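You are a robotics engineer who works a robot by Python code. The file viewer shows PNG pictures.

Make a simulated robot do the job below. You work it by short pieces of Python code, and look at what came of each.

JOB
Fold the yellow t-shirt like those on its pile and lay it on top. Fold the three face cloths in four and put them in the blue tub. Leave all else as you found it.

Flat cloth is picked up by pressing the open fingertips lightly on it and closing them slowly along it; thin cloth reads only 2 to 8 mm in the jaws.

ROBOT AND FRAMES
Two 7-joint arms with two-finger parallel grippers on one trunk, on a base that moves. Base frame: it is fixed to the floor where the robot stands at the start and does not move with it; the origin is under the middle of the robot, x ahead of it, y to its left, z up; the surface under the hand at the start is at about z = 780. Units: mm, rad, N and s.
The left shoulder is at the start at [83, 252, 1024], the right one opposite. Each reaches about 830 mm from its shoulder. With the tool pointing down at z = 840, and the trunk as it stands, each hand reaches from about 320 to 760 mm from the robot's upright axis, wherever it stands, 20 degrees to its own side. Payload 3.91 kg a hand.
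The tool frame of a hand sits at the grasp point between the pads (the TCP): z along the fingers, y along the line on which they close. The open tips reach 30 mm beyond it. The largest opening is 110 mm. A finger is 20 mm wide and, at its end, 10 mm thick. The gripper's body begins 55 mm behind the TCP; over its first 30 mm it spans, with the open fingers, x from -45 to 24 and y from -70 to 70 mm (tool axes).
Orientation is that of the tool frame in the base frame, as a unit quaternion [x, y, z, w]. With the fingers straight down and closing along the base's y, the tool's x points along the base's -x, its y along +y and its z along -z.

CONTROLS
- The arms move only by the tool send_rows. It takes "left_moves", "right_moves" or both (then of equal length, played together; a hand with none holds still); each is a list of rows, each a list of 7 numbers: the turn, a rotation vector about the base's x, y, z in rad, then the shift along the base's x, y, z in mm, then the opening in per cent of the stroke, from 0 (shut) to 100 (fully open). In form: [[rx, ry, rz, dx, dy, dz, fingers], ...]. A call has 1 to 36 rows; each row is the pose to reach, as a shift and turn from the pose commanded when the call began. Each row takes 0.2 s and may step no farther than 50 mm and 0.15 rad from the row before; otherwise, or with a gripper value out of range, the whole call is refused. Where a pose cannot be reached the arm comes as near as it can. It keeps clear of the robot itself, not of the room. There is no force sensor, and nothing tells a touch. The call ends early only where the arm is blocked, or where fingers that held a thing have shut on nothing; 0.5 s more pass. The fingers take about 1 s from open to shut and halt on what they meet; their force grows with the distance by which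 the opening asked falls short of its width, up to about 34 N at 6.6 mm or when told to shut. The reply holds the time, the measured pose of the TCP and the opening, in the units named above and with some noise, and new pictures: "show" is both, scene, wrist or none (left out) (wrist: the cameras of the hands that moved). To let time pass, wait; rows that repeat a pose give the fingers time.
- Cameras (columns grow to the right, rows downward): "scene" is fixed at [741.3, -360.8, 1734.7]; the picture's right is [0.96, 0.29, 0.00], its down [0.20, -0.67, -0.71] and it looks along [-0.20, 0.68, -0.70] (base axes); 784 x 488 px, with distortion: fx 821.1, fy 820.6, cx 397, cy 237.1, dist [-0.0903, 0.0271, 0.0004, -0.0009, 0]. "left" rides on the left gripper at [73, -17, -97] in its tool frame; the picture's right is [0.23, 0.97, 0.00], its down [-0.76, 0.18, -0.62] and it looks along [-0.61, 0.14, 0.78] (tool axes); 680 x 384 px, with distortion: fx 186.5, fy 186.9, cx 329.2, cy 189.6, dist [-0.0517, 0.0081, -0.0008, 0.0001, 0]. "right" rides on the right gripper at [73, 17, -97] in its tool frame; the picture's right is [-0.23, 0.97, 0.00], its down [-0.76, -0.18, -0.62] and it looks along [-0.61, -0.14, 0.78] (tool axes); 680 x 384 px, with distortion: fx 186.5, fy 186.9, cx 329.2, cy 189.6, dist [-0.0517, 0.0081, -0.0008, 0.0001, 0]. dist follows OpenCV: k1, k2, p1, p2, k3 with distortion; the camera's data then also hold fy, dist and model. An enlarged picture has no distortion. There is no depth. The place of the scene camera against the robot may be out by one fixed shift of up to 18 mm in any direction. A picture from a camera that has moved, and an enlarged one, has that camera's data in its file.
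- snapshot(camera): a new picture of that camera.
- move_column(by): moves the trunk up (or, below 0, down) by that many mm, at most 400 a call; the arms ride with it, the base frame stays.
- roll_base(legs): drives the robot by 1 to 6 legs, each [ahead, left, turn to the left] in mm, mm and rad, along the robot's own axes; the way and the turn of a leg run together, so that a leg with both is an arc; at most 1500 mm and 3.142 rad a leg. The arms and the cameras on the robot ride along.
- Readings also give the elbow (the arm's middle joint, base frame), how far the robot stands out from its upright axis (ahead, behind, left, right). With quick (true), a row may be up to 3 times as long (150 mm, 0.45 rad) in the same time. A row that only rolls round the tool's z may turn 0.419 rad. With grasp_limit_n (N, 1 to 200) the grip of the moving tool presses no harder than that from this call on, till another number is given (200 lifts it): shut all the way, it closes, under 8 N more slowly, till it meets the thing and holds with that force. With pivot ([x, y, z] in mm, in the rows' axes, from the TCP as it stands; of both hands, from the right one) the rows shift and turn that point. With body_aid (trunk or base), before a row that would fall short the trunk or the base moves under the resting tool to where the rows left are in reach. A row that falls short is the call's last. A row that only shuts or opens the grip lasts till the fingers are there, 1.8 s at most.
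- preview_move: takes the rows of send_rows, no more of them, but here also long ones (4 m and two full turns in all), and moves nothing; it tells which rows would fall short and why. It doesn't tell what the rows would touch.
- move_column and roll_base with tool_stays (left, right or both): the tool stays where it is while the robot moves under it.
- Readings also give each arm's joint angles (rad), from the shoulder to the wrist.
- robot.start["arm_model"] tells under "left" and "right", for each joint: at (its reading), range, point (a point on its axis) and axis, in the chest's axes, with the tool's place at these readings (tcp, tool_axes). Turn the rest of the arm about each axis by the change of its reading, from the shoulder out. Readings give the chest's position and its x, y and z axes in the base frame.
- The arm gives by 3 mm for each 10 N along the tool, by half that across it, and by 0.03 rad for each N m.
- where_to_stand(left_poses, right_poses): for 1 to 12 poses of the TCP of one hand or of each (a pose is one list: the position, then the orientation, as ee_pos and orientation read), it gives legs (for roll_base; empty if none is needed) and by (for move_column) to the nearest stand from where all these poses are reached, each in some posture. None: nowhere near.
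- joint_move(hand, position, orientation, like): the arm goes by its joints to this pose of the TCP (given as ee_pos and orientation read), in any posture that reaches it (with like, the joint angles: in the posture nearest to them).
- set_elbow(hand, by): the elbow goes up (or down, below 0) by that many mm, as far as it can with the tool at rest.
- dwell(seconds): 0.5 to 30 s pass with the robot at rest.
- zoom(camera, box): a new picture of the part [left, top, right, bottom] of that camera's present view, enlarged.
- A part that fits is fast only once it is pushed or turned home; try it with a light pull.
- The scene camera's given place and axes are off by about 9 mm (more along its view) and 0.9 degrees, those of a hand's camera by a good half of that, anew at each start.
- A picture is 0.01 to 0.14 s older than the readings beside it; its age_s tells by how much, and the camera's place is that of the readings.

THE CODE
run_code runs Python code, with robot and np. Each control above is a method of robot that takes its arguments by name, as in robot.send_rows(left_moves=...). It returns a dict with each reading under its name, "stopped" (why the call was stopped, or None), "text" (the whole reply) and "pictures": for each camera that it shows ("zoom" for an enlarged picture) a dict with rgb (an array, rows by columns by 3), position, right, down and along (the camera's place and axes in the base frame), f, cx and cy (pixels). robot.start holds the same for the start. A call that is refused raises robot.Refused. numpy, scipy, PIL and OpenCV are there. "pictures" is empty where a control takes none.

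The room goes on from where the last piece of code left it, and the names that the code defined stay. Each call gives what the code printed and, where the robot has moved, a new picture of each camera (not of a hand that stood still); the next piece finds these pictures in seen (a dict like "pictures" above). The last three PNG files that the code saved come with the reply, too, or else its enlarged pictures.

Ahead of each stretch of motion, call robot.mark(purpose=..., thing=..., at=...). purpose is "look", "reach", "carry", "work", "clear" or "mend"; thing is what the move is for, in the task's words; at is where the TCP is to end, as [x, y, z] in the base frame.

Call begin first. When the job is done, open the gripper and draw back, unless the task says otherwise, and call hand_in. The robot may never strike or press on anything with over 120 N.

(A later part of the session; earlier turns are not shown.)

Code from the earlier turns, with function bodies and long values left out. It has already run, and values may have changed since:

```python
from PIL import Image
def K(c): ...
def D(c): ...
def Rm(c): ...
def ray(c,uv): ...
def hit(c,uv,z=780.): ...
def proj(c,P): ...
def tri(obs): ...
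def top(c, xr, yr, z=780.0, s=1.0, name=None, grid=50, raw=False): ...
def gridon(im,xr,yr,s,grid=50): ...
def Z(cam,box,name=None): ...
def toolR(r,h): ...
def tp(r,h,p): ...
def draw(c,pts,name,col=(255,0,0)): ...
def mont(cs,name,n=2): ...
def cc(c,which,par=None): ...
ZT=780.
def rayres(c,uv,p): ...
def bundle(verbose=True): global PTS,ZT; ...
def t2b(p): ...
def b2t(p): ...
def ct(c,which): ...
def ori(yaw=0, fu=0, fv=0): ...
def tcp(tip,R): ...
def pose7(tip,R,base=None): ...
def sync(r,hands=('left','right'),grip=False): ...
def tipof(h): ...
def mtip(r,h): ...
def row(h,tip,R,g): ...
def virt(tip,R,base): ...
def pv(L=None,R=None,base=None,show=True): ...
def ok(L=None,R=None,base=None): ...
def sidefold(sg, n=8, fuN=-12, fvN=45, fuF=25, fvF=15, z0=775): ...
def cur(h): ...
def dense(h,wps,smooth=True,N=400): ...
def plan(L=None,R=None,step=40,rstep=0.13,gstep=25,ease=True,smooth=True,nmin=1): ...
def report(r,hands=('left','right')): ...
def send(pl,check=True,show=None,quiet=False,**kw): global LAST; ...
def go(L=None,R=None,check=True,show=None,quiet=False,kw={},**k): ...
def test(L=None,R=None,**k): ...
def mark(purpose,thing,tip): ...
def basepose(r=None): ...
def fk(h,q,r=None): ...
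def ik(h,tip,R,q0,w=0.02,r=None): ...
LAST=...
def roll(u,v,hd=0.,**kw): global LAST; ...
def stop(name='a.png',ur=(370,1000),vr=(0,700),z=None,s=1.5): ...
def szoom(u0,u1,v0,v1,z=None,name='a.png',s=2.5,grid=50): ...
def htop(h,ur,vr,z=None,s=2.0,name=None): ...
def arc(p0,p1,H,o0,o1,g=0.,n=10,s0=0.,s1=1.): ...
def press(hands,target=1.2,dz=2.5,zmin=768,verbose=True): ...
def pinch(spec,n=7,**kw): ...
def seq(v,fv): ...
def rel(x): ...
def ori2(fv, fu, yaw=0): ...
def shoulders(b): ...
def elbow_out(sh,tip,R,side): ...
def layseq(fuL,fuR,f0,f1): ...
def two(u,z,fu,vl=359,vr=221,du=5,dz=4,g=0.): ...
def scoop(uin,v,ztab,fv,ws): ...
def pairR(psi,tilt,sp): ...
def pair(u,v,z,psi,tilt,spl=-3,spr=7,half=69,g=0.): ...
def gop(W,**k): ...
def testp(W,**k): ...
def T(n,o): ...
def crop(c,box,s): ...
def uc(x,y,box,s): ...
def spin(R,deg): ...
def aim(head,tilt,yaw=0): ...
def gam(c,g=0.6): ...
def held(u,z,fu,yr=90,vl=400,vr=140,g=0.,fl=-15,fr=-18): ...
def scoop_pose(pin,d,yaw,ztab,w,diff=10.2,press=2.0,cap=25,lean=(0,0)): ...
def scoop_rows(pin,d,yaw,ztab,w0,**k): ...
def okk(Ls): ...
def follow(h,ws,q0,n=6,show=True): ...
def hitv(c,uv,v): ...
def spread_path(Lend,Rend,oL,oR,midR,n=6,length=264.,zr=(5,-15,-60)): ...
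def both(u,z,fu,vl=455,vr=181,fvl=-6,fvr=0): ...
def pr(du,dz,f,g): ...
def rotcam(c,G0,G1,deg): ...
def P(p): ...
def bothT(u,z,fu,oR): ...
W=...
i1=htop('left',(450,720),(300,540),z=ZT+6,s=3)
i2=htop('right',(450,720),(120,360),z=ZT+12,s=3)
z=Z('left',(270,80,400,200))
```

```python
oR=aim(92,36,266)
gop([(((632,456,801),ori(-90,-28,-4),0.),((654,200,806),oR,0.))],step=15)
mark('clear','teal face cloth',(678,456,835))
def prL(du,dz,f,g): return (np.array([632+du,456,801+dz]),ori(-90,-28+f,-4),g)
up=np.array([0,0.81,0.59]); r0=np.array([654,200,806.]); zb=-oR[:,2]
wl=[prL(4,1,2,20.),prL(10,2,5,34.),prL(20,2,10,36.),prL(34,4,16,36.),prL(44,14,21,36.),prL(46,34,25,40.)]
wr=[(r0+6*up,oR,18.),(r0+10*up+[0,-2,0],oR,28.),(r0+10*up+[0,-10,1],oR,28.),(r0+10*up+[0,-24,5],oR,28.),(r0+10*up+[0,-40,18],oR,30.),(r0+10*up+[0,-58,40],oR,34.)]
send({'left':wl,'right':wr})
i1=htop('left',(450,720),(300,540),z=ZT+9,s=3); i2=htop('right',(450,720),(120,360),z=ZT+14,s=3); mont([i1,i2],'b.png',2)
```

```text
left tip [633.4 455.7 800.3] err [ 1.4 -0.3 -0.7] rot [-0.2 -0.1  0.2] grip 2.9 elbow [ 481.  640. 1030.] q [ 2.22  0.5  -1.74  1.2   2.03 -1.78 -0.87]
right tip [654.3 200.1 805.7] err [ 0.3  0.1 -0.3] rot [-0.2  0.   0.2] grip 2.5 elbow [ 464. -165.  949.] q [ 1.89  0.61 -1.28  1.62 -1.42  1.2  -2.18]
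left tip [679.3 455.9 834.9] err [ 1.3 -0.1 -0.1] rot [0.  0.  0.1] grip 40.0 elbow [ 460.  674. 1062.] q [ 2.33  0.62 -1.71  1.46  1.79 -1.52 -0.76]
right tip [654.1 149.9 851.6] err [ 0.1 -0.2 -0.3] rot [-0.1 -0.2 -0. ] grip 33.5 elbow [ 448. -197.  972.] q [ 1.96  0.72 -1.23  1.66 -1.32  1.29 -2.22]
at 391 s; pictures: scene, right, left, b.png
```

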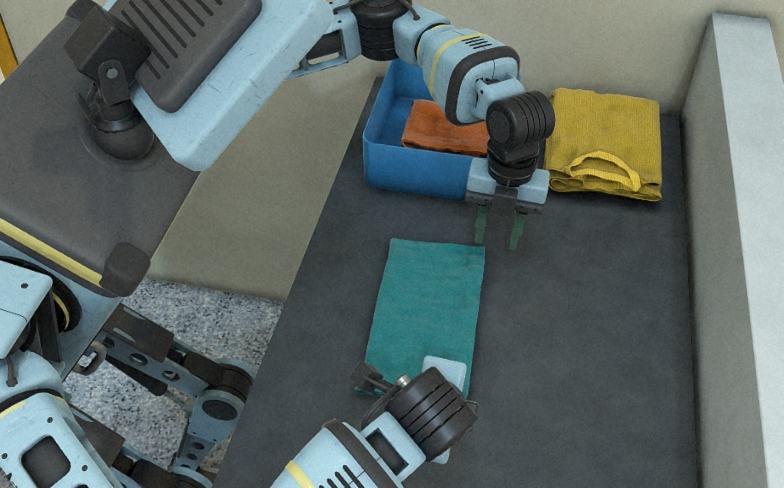

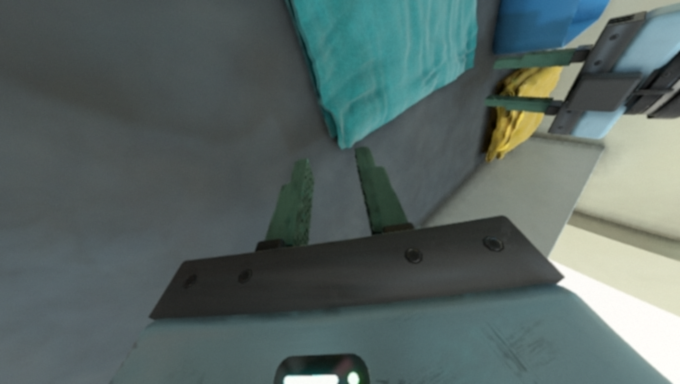

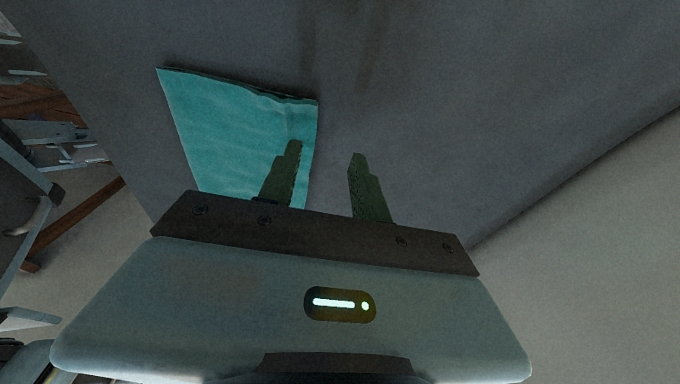

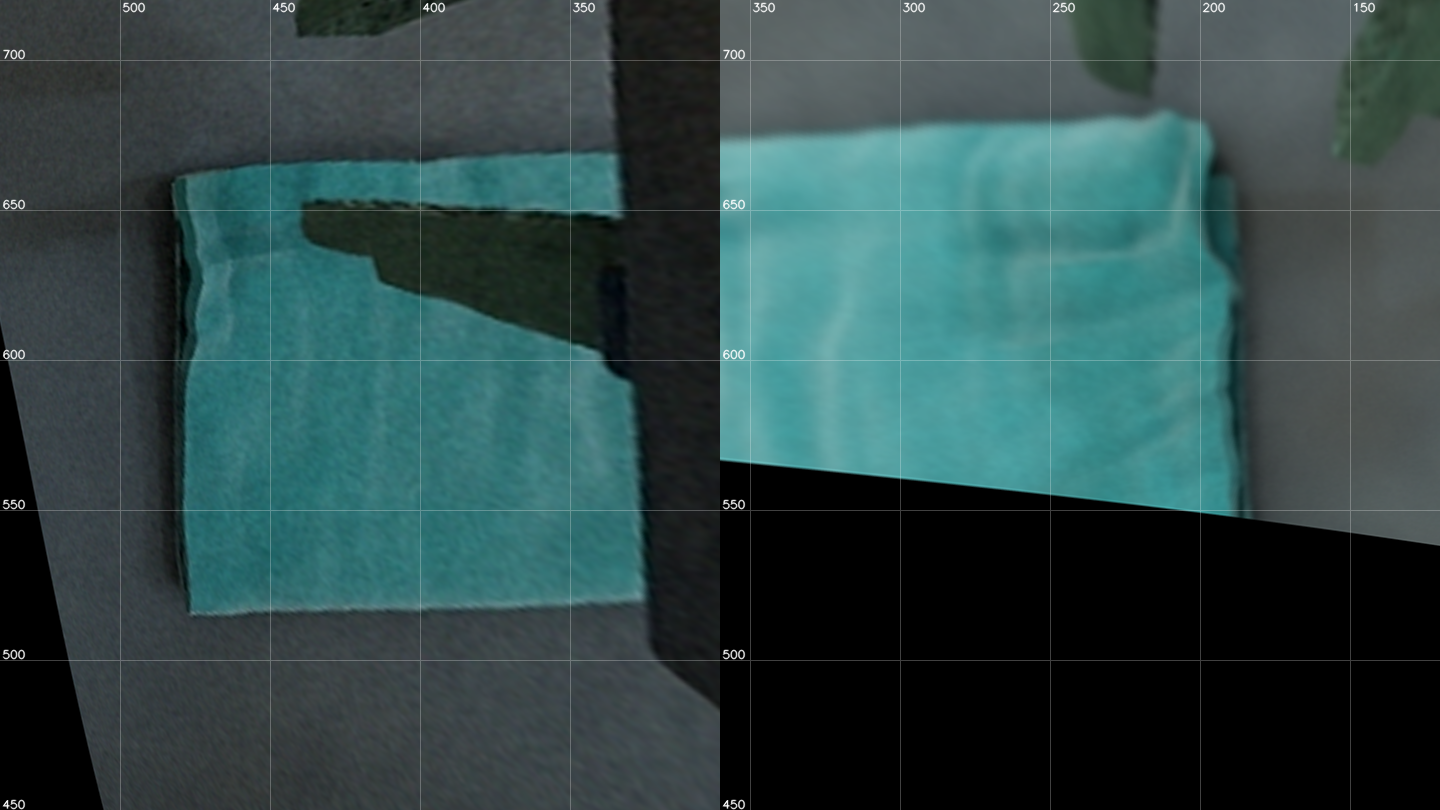

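```python
dL=np.array([0.0,-1.0]); pinL=np.array([596,440.])
a=scoop_pose(pinL,dL,0,779,58,diff=10.2,cap=28); print(a[0])
mark('reach','teal face cloth',a[0])
go(L=[((660,468,850),ori(-65,0,-5),46.),((617,472,842),ori(-22,0,-8),55.),(a[0]+[0,0,30],a[1],58.)],
   R=[((640,80,905),ori(356,2,25),50.),((600,-20,950),ori(356,6,12),65.),((570,-90,965),ori(356,10,4),80.)],step=40,rstep=0.145)
stop('a.png',ur=(420,750),vr=(120,540),z=ZT+8,s=2)
i1=htop('left',(450,720),(300,540),z=ZT+6,s=3,name='b.png')
```

```text
[596.         468.61738526 782.5047619 ]
left tip [597.4 468.  812.3] err [ 1.4 -0.6 -0.2] rot [-0.2  0.1 -0. ] grip 58.0 elbow [ 405.  743. 1064.] q [ 2.39  0.88 -1.82  1.9   1.77 -1.31  0.97]
right tip [570.1 -90.  965.1] err [ 0.1 -0.   0.1] rot [ 0.3 -0.  -0. ] grip 80.3 elbow [ 330. -300. 1050.] q [ 2.3   1.2  -1.2   1.99 -1.4   1.82 -2.23]
at 394 s; pictures: scene, right, left, a.png, b.png
```

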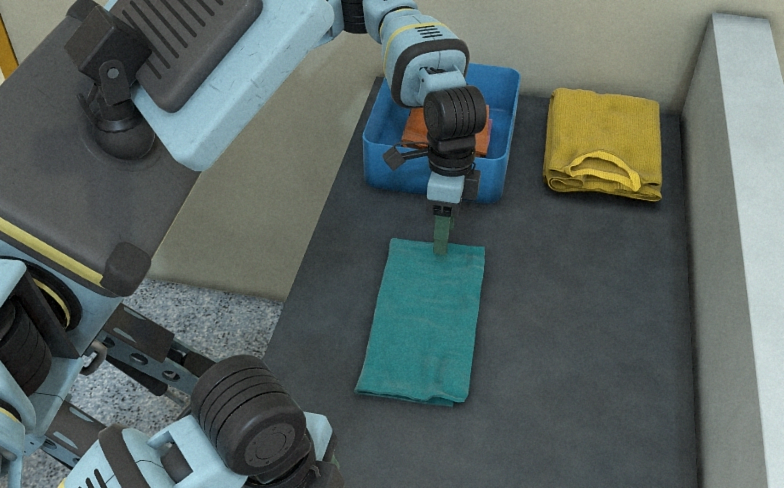

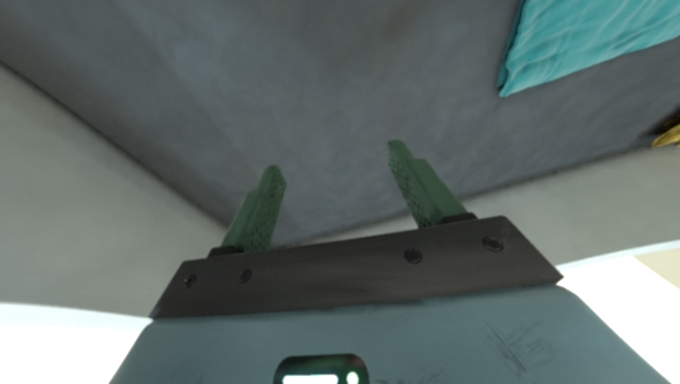

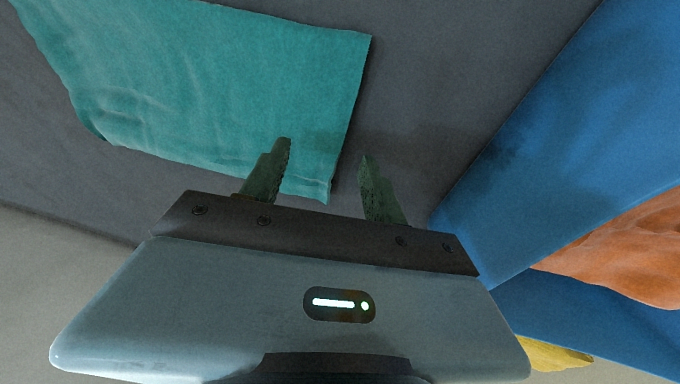

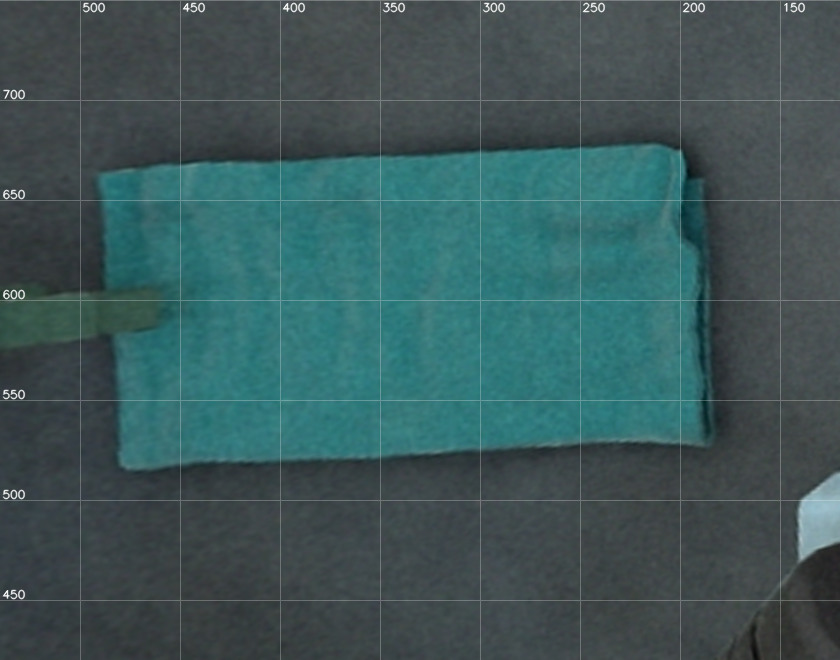

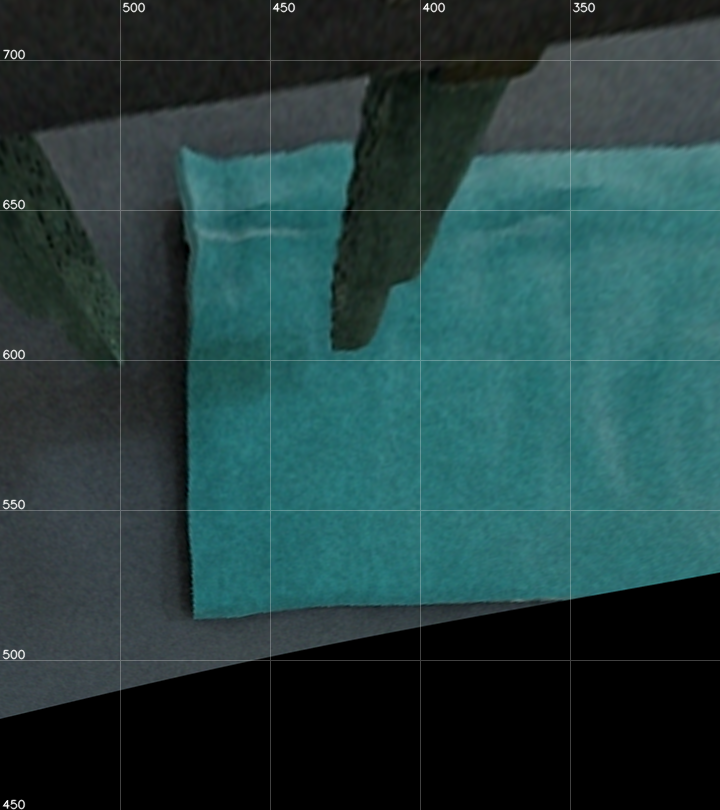

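```python
pinL=np.array([595,436.]); a=scoop_pose(pinL,dL,0,779,60,diff=10.6,cap=28)
go(L=[(a[0],a[1],60.)],step=20)
rows=scoop_rows(pinL,dL,0,778.5,60,diff=10.6,cap=30)
rows=[(p_+[0,0,max(0,781.5-p_[2])],o_,g_) for p_,o_,g_ in rows]
send({'left':rows},check=False)
z=Z('left',(220,10,440,220)); Image.fromarray(gam(z,0.7)['rgb']).save('a.png')
```

```text
left tip [596.1 465.5 783.6] err [ 1.1 -0.1  0.9] rot [-0.   0.1 -0.2] grip 60.8 elbow [ 408.  740. 1051.] q [ 2.34  0.87 -1.84  1.9   1.72 -1.26  0.98]
left tip [595.3 440.3 783.6] err [ 0.3 -0.5  1.9] rot [-0.4  0.   0. ] grip 6.1 elbow [ 380.  767. 1020.] q [ 2.2   0.99 -1.74  1.88  1.92 -1.03  0.75]
at 402 s; pictures: scene, left, a.png
```

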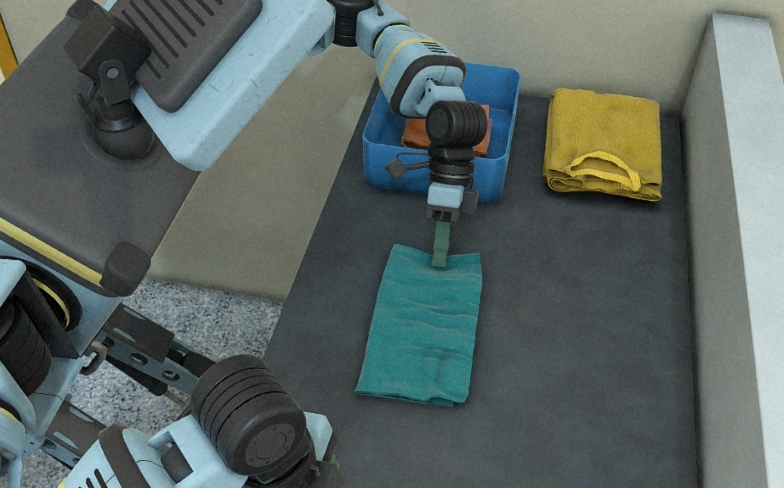

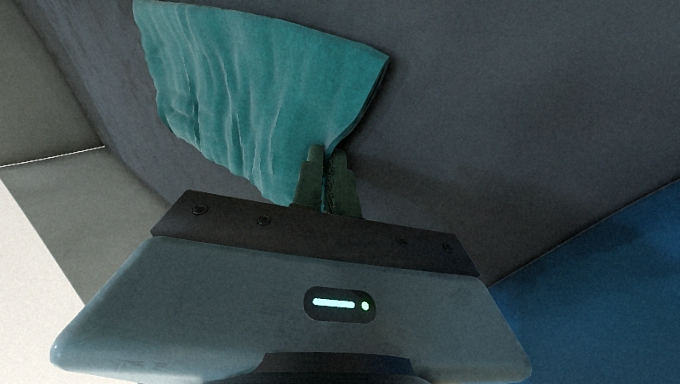

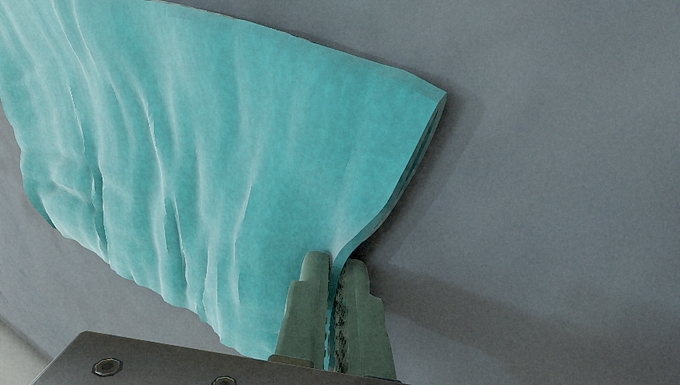

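```python
mark('work','teal face cloth',(609,200,806))
W=[((597,426,846),ori(0,0,-16),0.),((601,357,893),ori(1,0,-2),0.),((605,280,882),ori(1,0,11),0.),((608,228,842),ori(2,0,18),0.),((609,208,815),ori(2,0,19),0.)]
go(L=W,step=26)
i3=stop(None,ur=(450,750),vr=(100,400),z=ZT+12,s=2.5)
i1=htop('left',(450,750),(100,400),z=ZT+12,s=2.5); mont([i1,i3],'a.png',2)
zs=Z('scene',(335,295,495,425),'b.png')
```

```text
left tip [609.4 207.2 815.6] err [ 0.4 -0.8  0.6] rot [-0.2 -0.3 -0.2] grip 3.5 elbow [ 493.  417. 1083.] q [ 2.39 -0.19 -1.88  1.17  1.81 -1.66  1.31]
at 406 s; pictures: scene, left, a.png, b.png
```

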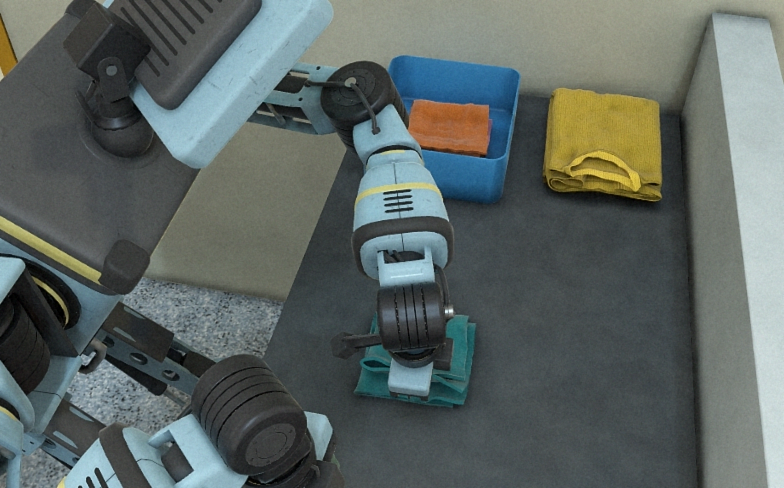

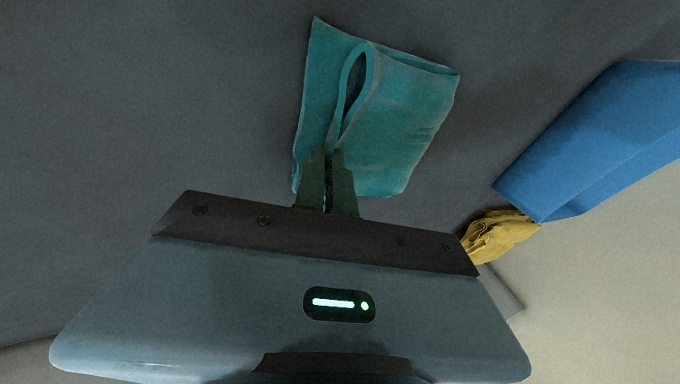

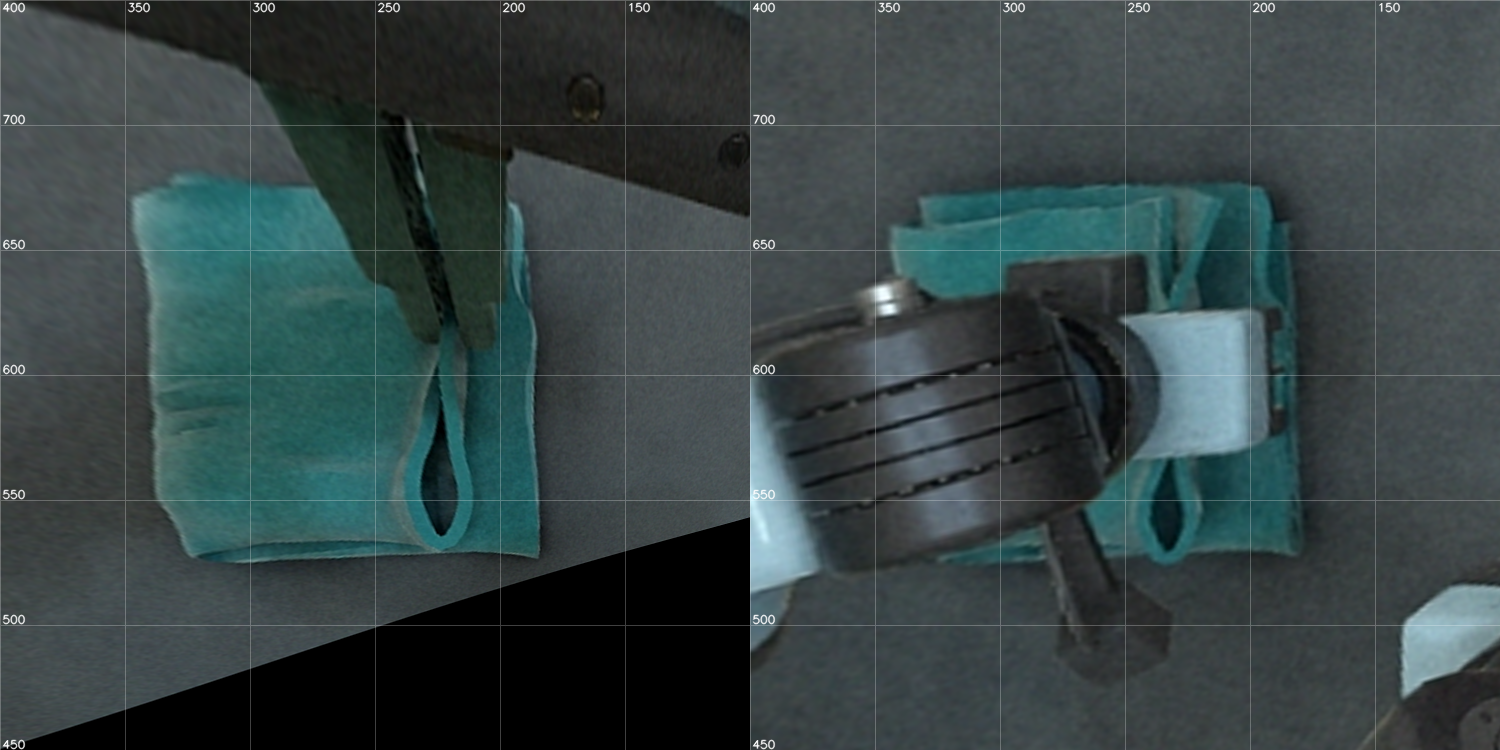

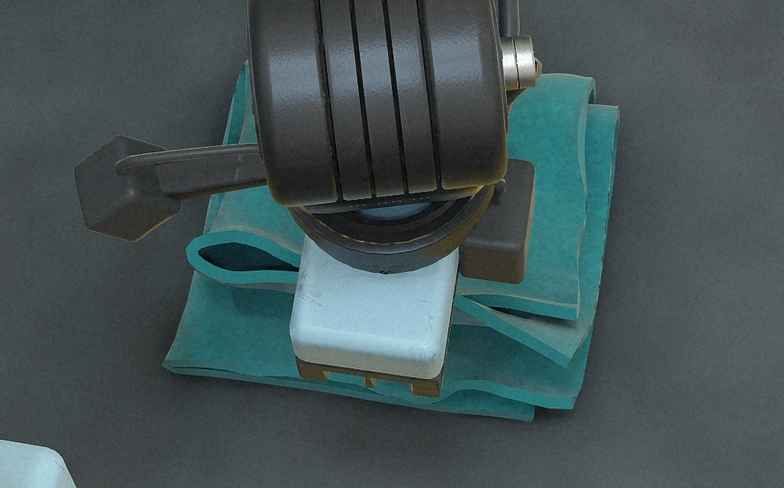

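```python
go(L=[((609,204,806),ori(2,0,18),0.)],step=12)
mark('clear','teal face cloth',(610,172,845))
w=[((609,200,806),ori(2,0,17),22.),((609,192,807),ori(2,0,14),40.),((610,182,807),ori(2,0,11),46.),((610,171,810),ori(2,0,8),46.),((610,166,822),ori(2,0,6),48.),((610,172,845),ori(2,0,5),52.)]
send({'left':[(np.array(a_,float),b_,c_) for a_,b_,c_ in w]})
i3=stop(None,ur=(450,750),vr=(100,400),z=ZT+20,s=2.5)
i1=htop('left',(450,750),(100,400),z=ZT+20,s=2.5); mont([i1,i3],'a.png',2)
```

```text
left tip [609.3 203.5 805.6] err [ 0.3 -0.5 -0.4] rot [-0.2 -0.  -0.1] grip 3.5 elbow [ 494.  416. 1077.] q [ 2.37 -0.19 -1.88  1.16  1.8  -1.64  1.31]
left tip [610.7 171.5 844.9] err [ 0.7 -0.5 -0.1] rot [-0.1  0.2 -0.1] grip 52.3 elbow [ 496.  438. 1092.] q [ 2.4  -0.12 -1.76  1.21  1.84 -1.54  1.31]
at 409 s; pictures: scene, left, a.png
```

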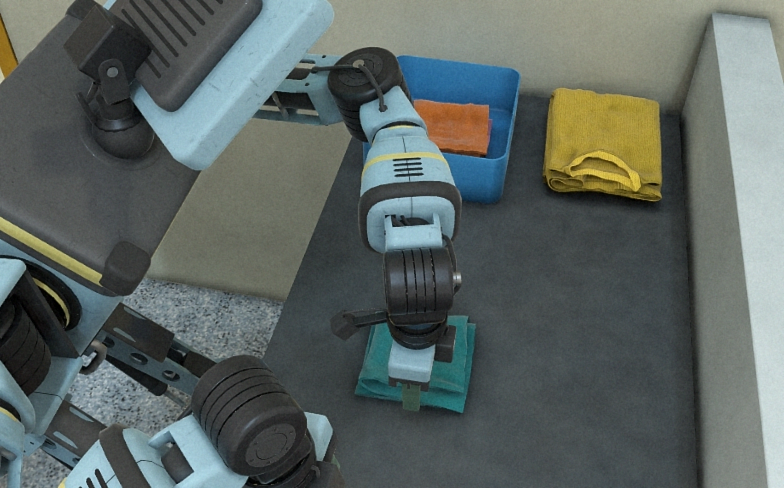

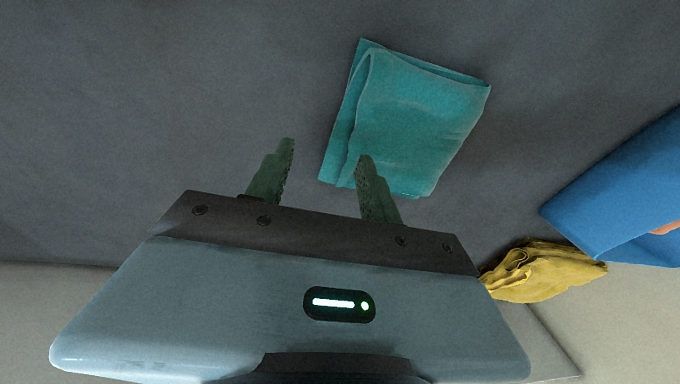

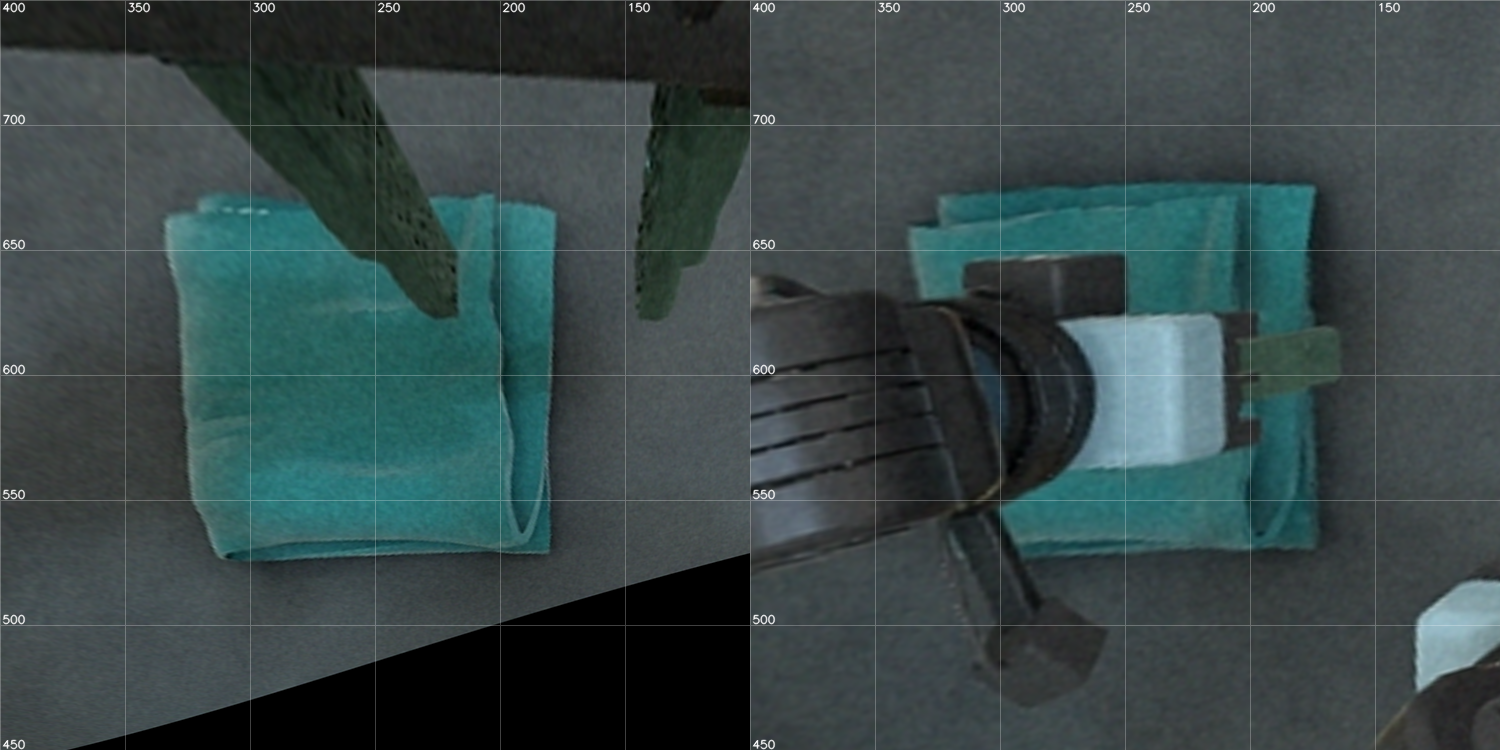

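```python
dn=np.array([0.06,-0.998]); pinL=np.array([598,325.])+44*dn
a=scoop_pose(pinL,dn,3.5,779,64,diff=17,cap=38); print(a[0])
mark('reach','teal face cloth',a[0])
go(L=[((606,235,854),ori(3,0,-5),60.),((600,305,837),ori(3.5,1,-13),64.),(a[0]+[0,0,14],a[1],64.),(a[0],a[1],64.)],step=28)
z=Z('left',(180,10,440,220)); Image.fromarray(gam(z,0.7)['rgb']).save('a.png')
```

```text
[598.77881715 312.04567479 786.11594203]
left tip [599.  311.7 787.4] err [ 0.2 -0.4  1.3] rot [-0.1 -0.2 -0. ] grip 64.6 elbow [ 476.  648. 1047.] q [ 2.27  0.52 -1.76  1.82  1.68 -1.17  1.31]
at 411 s; pictures: scene, left, a.png
```

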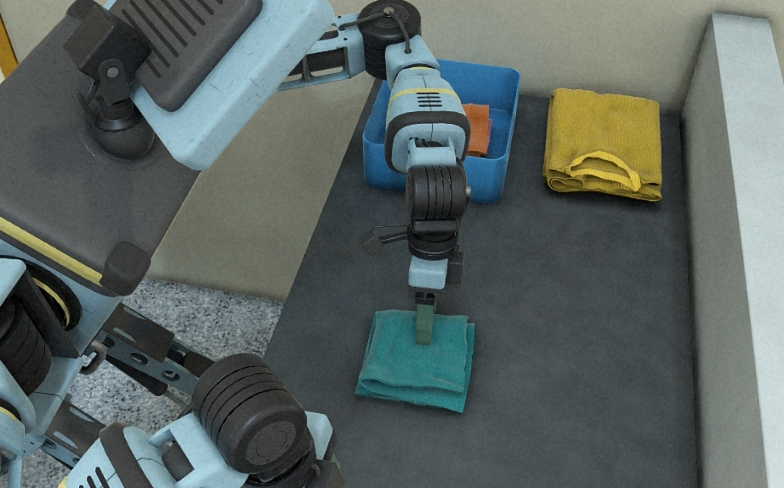

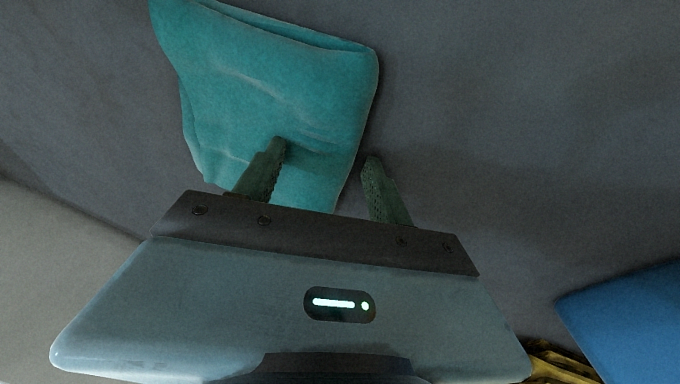

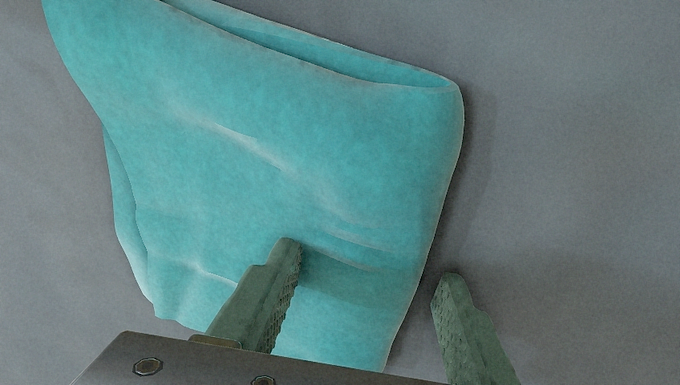

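```python
rows=scoop_rows(pinL,dn,3.5,779,64,diff=17,cap=38)
rows=[(p_+[0,0,max(0,785.5-p_[2])],o_,g_) for p_,o_,g_ in rows]
r=send({'left':rows},check=False)
if r['left_grip_width']>10:
    mark('carry','teal face cloth',(562,766,854))
    W=[((597,335,835),ori(3.5,2,-34),0.),((583,430,900),ori(3,1,-28),0.),((567,530,938),ori(2.5,0,-22),0.),((561,600,929),ori(2,0,-19),0.),((561,652,902),ori(2,0,-17),0.)]
    go(L=W,step=30)
    Z('scene',(350,30,540,230),'a.png')
```

```text
left tip [601.3 285.3 787.1] err [ 0.9 -0.1  1.6] rot [-0.5 -0.3 -0.1] grip 12.0 elbow [449. 692. 995.] q [ 2.08  0.68 -1.65  1.87  1.74 -0.84  1.12]
left tip [561.4 651.8 901.7] err [ 0.4 -0.2 -0.3] rot [-0.3  0.  -0. ] grip 11.1 elbow [ 278.  820. 1043.] q [ 2.35  1.33 -1.51  1.78  1.94 -1.65  0.52]
at 417 s; pictures: scene, left, a.png
```

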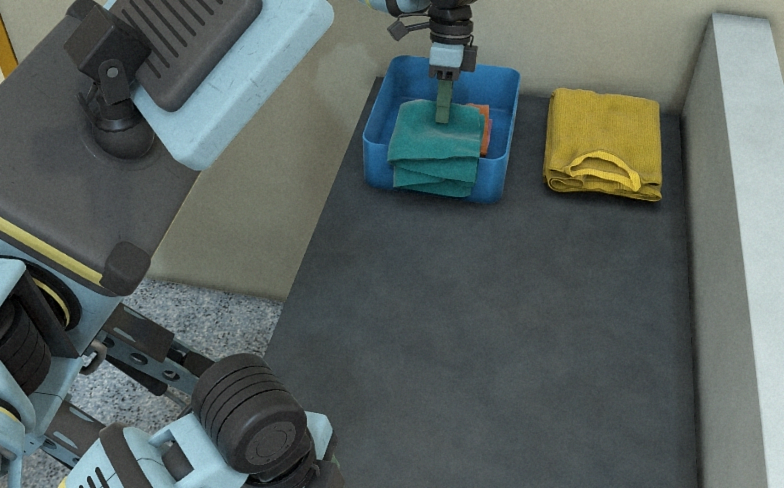

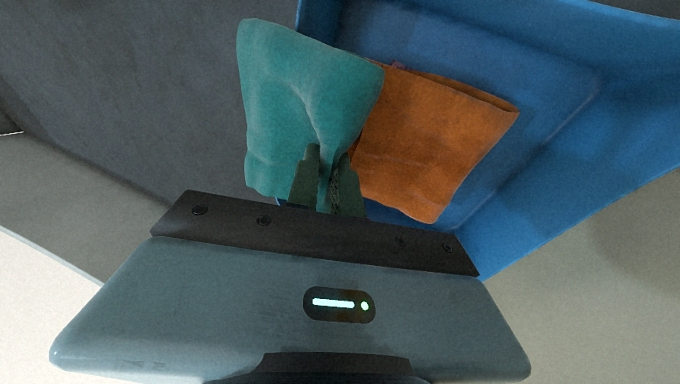

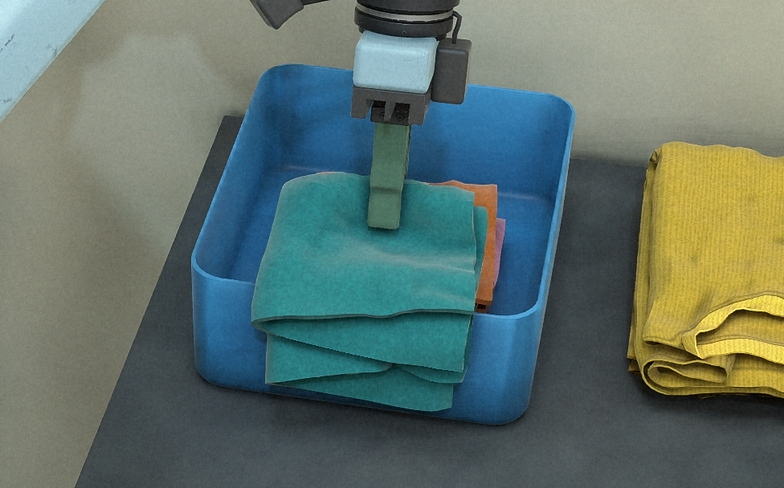

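```python
W3=[((561,700,884),ori(2,0,-10),0.),((562,740,866),ori(2,0,-3),0.),((562,768,852),ori(2,0,5),0.)]
go(L=W3,step=20)
Z('scene',(350,30,540,230),'a.png')
i2=htop('left',(420,700),(560,900),z=ZT+60,s=2.5,name='b.png')
```

```text
left tip [562.5 766.8 851.8] err [ 0.5 -1.2 -0.2] rot [-0.2 -0.3  0. ] grip 10.9 elbow [ 265.  824. 1032.] q [ 2.28  1.38 -1.54  1.73  1.53 -1.72  0.37]
at 420 s; pictures: scene, left, a.png, b.png
```

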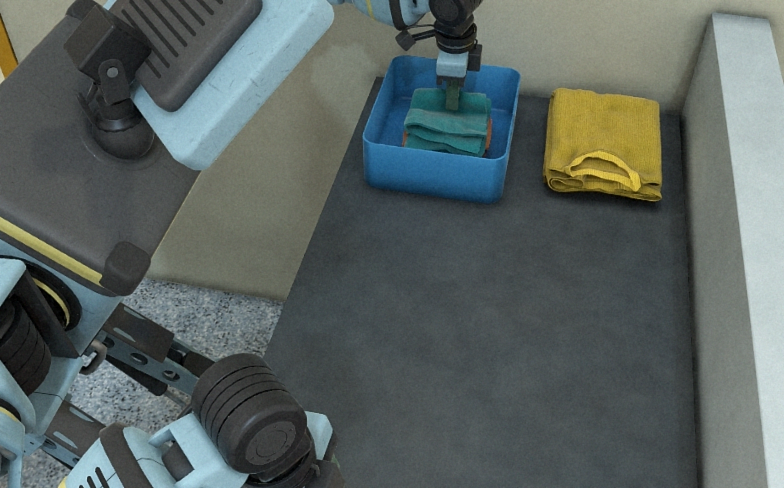

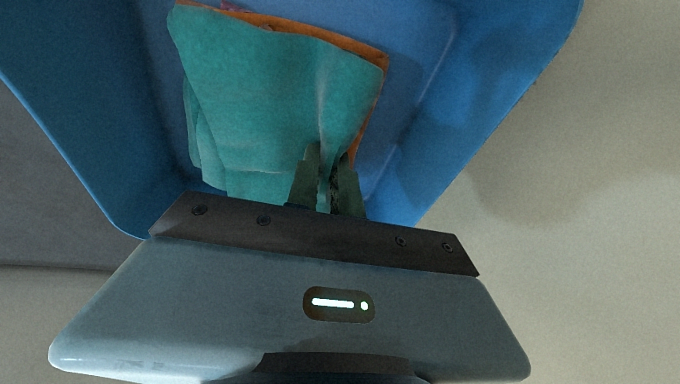

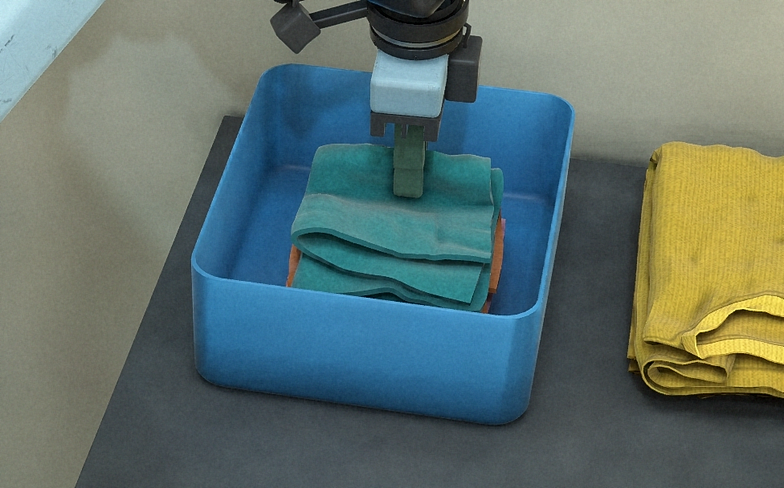

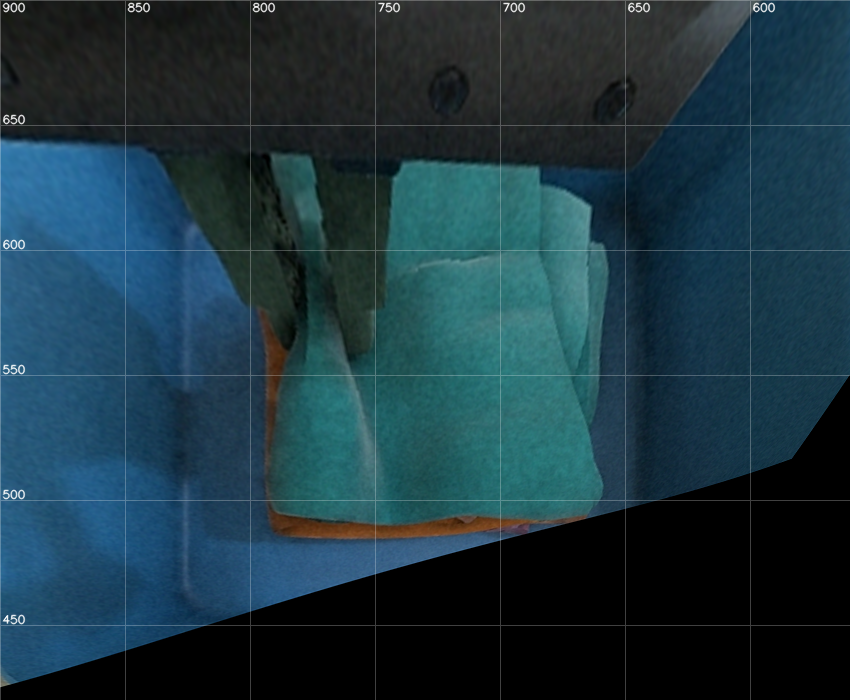

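```python
mark('clear','teal face cloth',(562,778,848))
w=[((562,767,847),ori(2,0,5),20.),((562,765,845),ori(2,0,4),34.),((562,765,845),ori(2,0,3),50.),((562,771,845),ori(2,0,3),68.),((562,777,847),ori(2,0,3),80.)]
send({'left':[(np.array(a_,float),b_,c_) for a_,b_,c_ in w]})
Z('scene',(350,30,540,230),'a.png')
i2=htop('left',(420,700),(560,900),z=ZT+62,s=2.5,name='b.png')
```

```text
left tip [562.8 776.7 846.1] err [ 0.8 -0.3 -0.9] rot [-0.4  0.   0. ] grip 80.2 elbow [ 262.  825. 1032.] q [ 2.27  1.38 -1.56  1.68  1.56 -1.69  0.32]
at 422 s; pictures: scene, left, a.png, b.png
```

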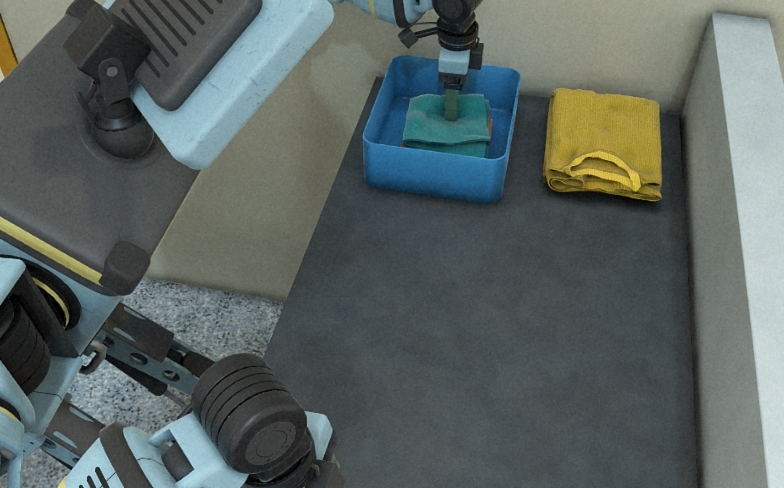

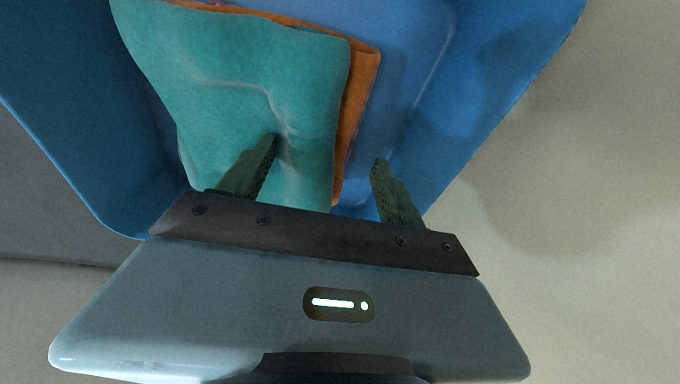

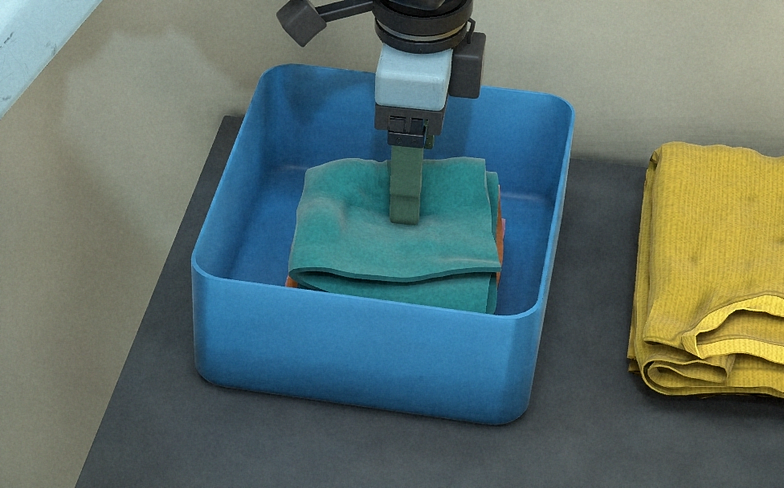

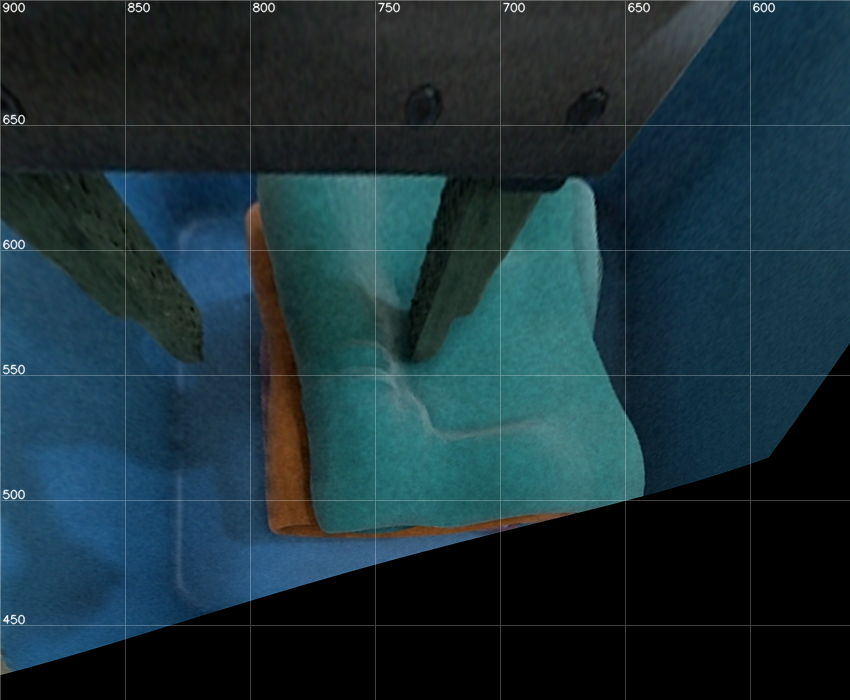

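```python
mark('clear','teal face cloth',(600,640,935))
go(L=[((563,775,880),ori(2,0,3),80.),((580,715,925),ori(2,0,2),80.),((600,640,935),ori(0,0,3),80.)],step=30)
Z('scene',(350,30,540,230),'a.png')
i2=htop('left',(420,700),(560,900),z=ZT+55,s=2.5,name='b.png')
z=Z('left',(280,0,560,160)); Image.fromarray(gam(z,0.65)['rgb']).save('c.png')
```

```text
left tip [600.6 639.7 934.4] err [ 0.6 -0.3 -0.6] rot [-0.4 -0.1 -0.1] grip 80.2 elbow [ 346.  785. 1072.] q [ 2.43  1.09 -1.52  1.73  1.7  -1.85  0.64]
at 424 s; pictures: scene, left, a.png, b.png, c.png
```

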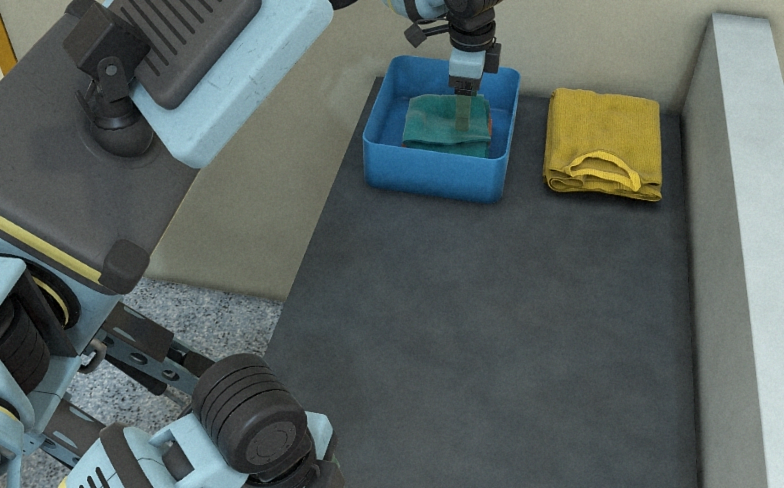

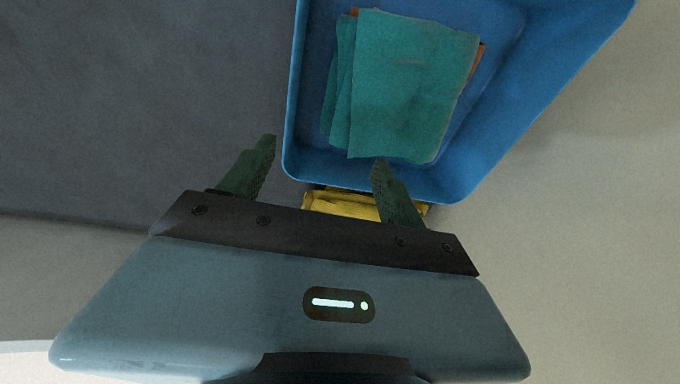

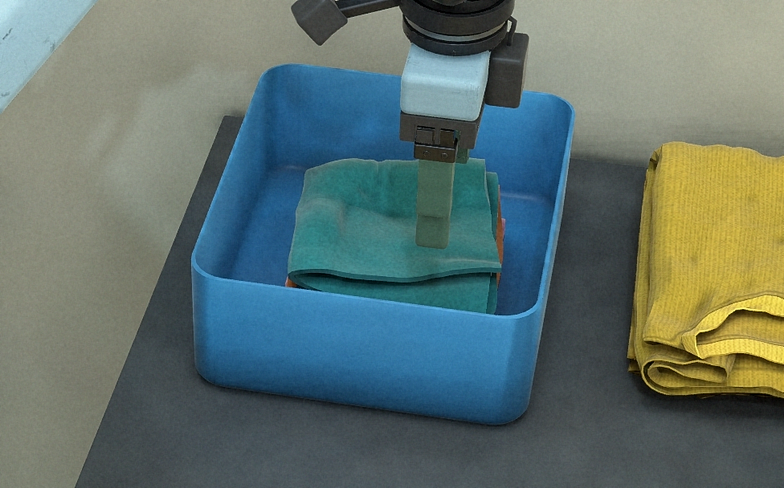

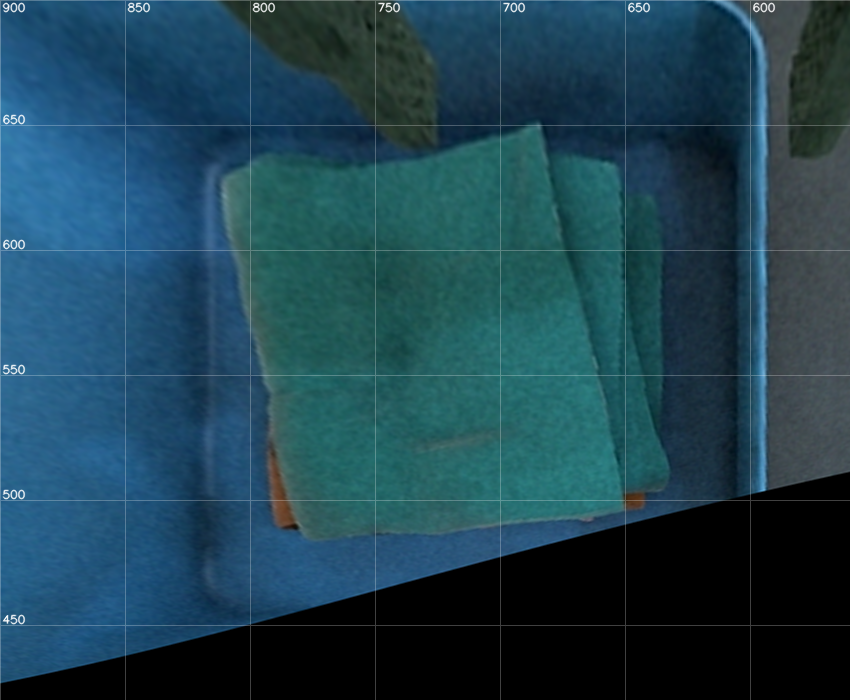

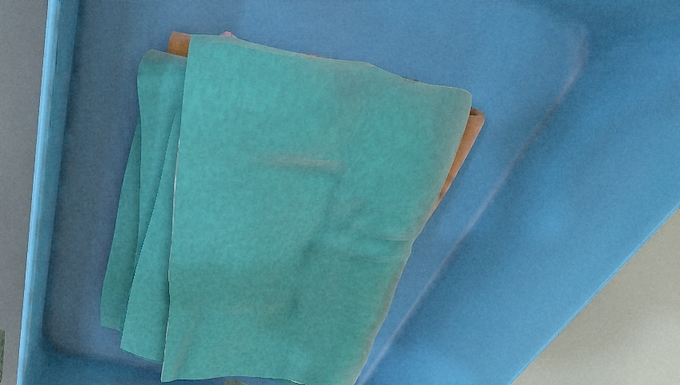

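```python
mark('work','teal face cloth',(608,733,856))
o18=ori(1,0,18)
go(L=[((605,715,920),ori(1,0,11),80.),((608,752,885),o18,80.),((608,754,856),o18,80.)],step=26)
send({'left':[(np.array([608,754-s,856.]),o18,80.) for s in(5,11,17,21)]})
Z('scene',(350,30,540,230),'a.png')
i2=htop('left',(420,700),(560,900),z=ZT+60,s=2.5,name='b.png')
```

```text
left tip [608.9 754.1 855.6] err [ 0.9  0.1 -0.4] rot [-0.1  0.2 -0.2] grip 80.2 elbow [ 324.  801. 1046.] q [ 2.36  1.18 -1.68  1.68  1.37 -1.77  0.46]
left tip [609.1 733.  856. ] err [ 1.1 -0.   0. ] rot [-0.1  0.2 -0.2] grip 80.1 elbow [ 330.  797. 1050.] q [ 2.37  1.16 -1.7   1.71  1.39 -1.77  0.52]
at 427 s; pictures: scene, left, a.png, b.png
```

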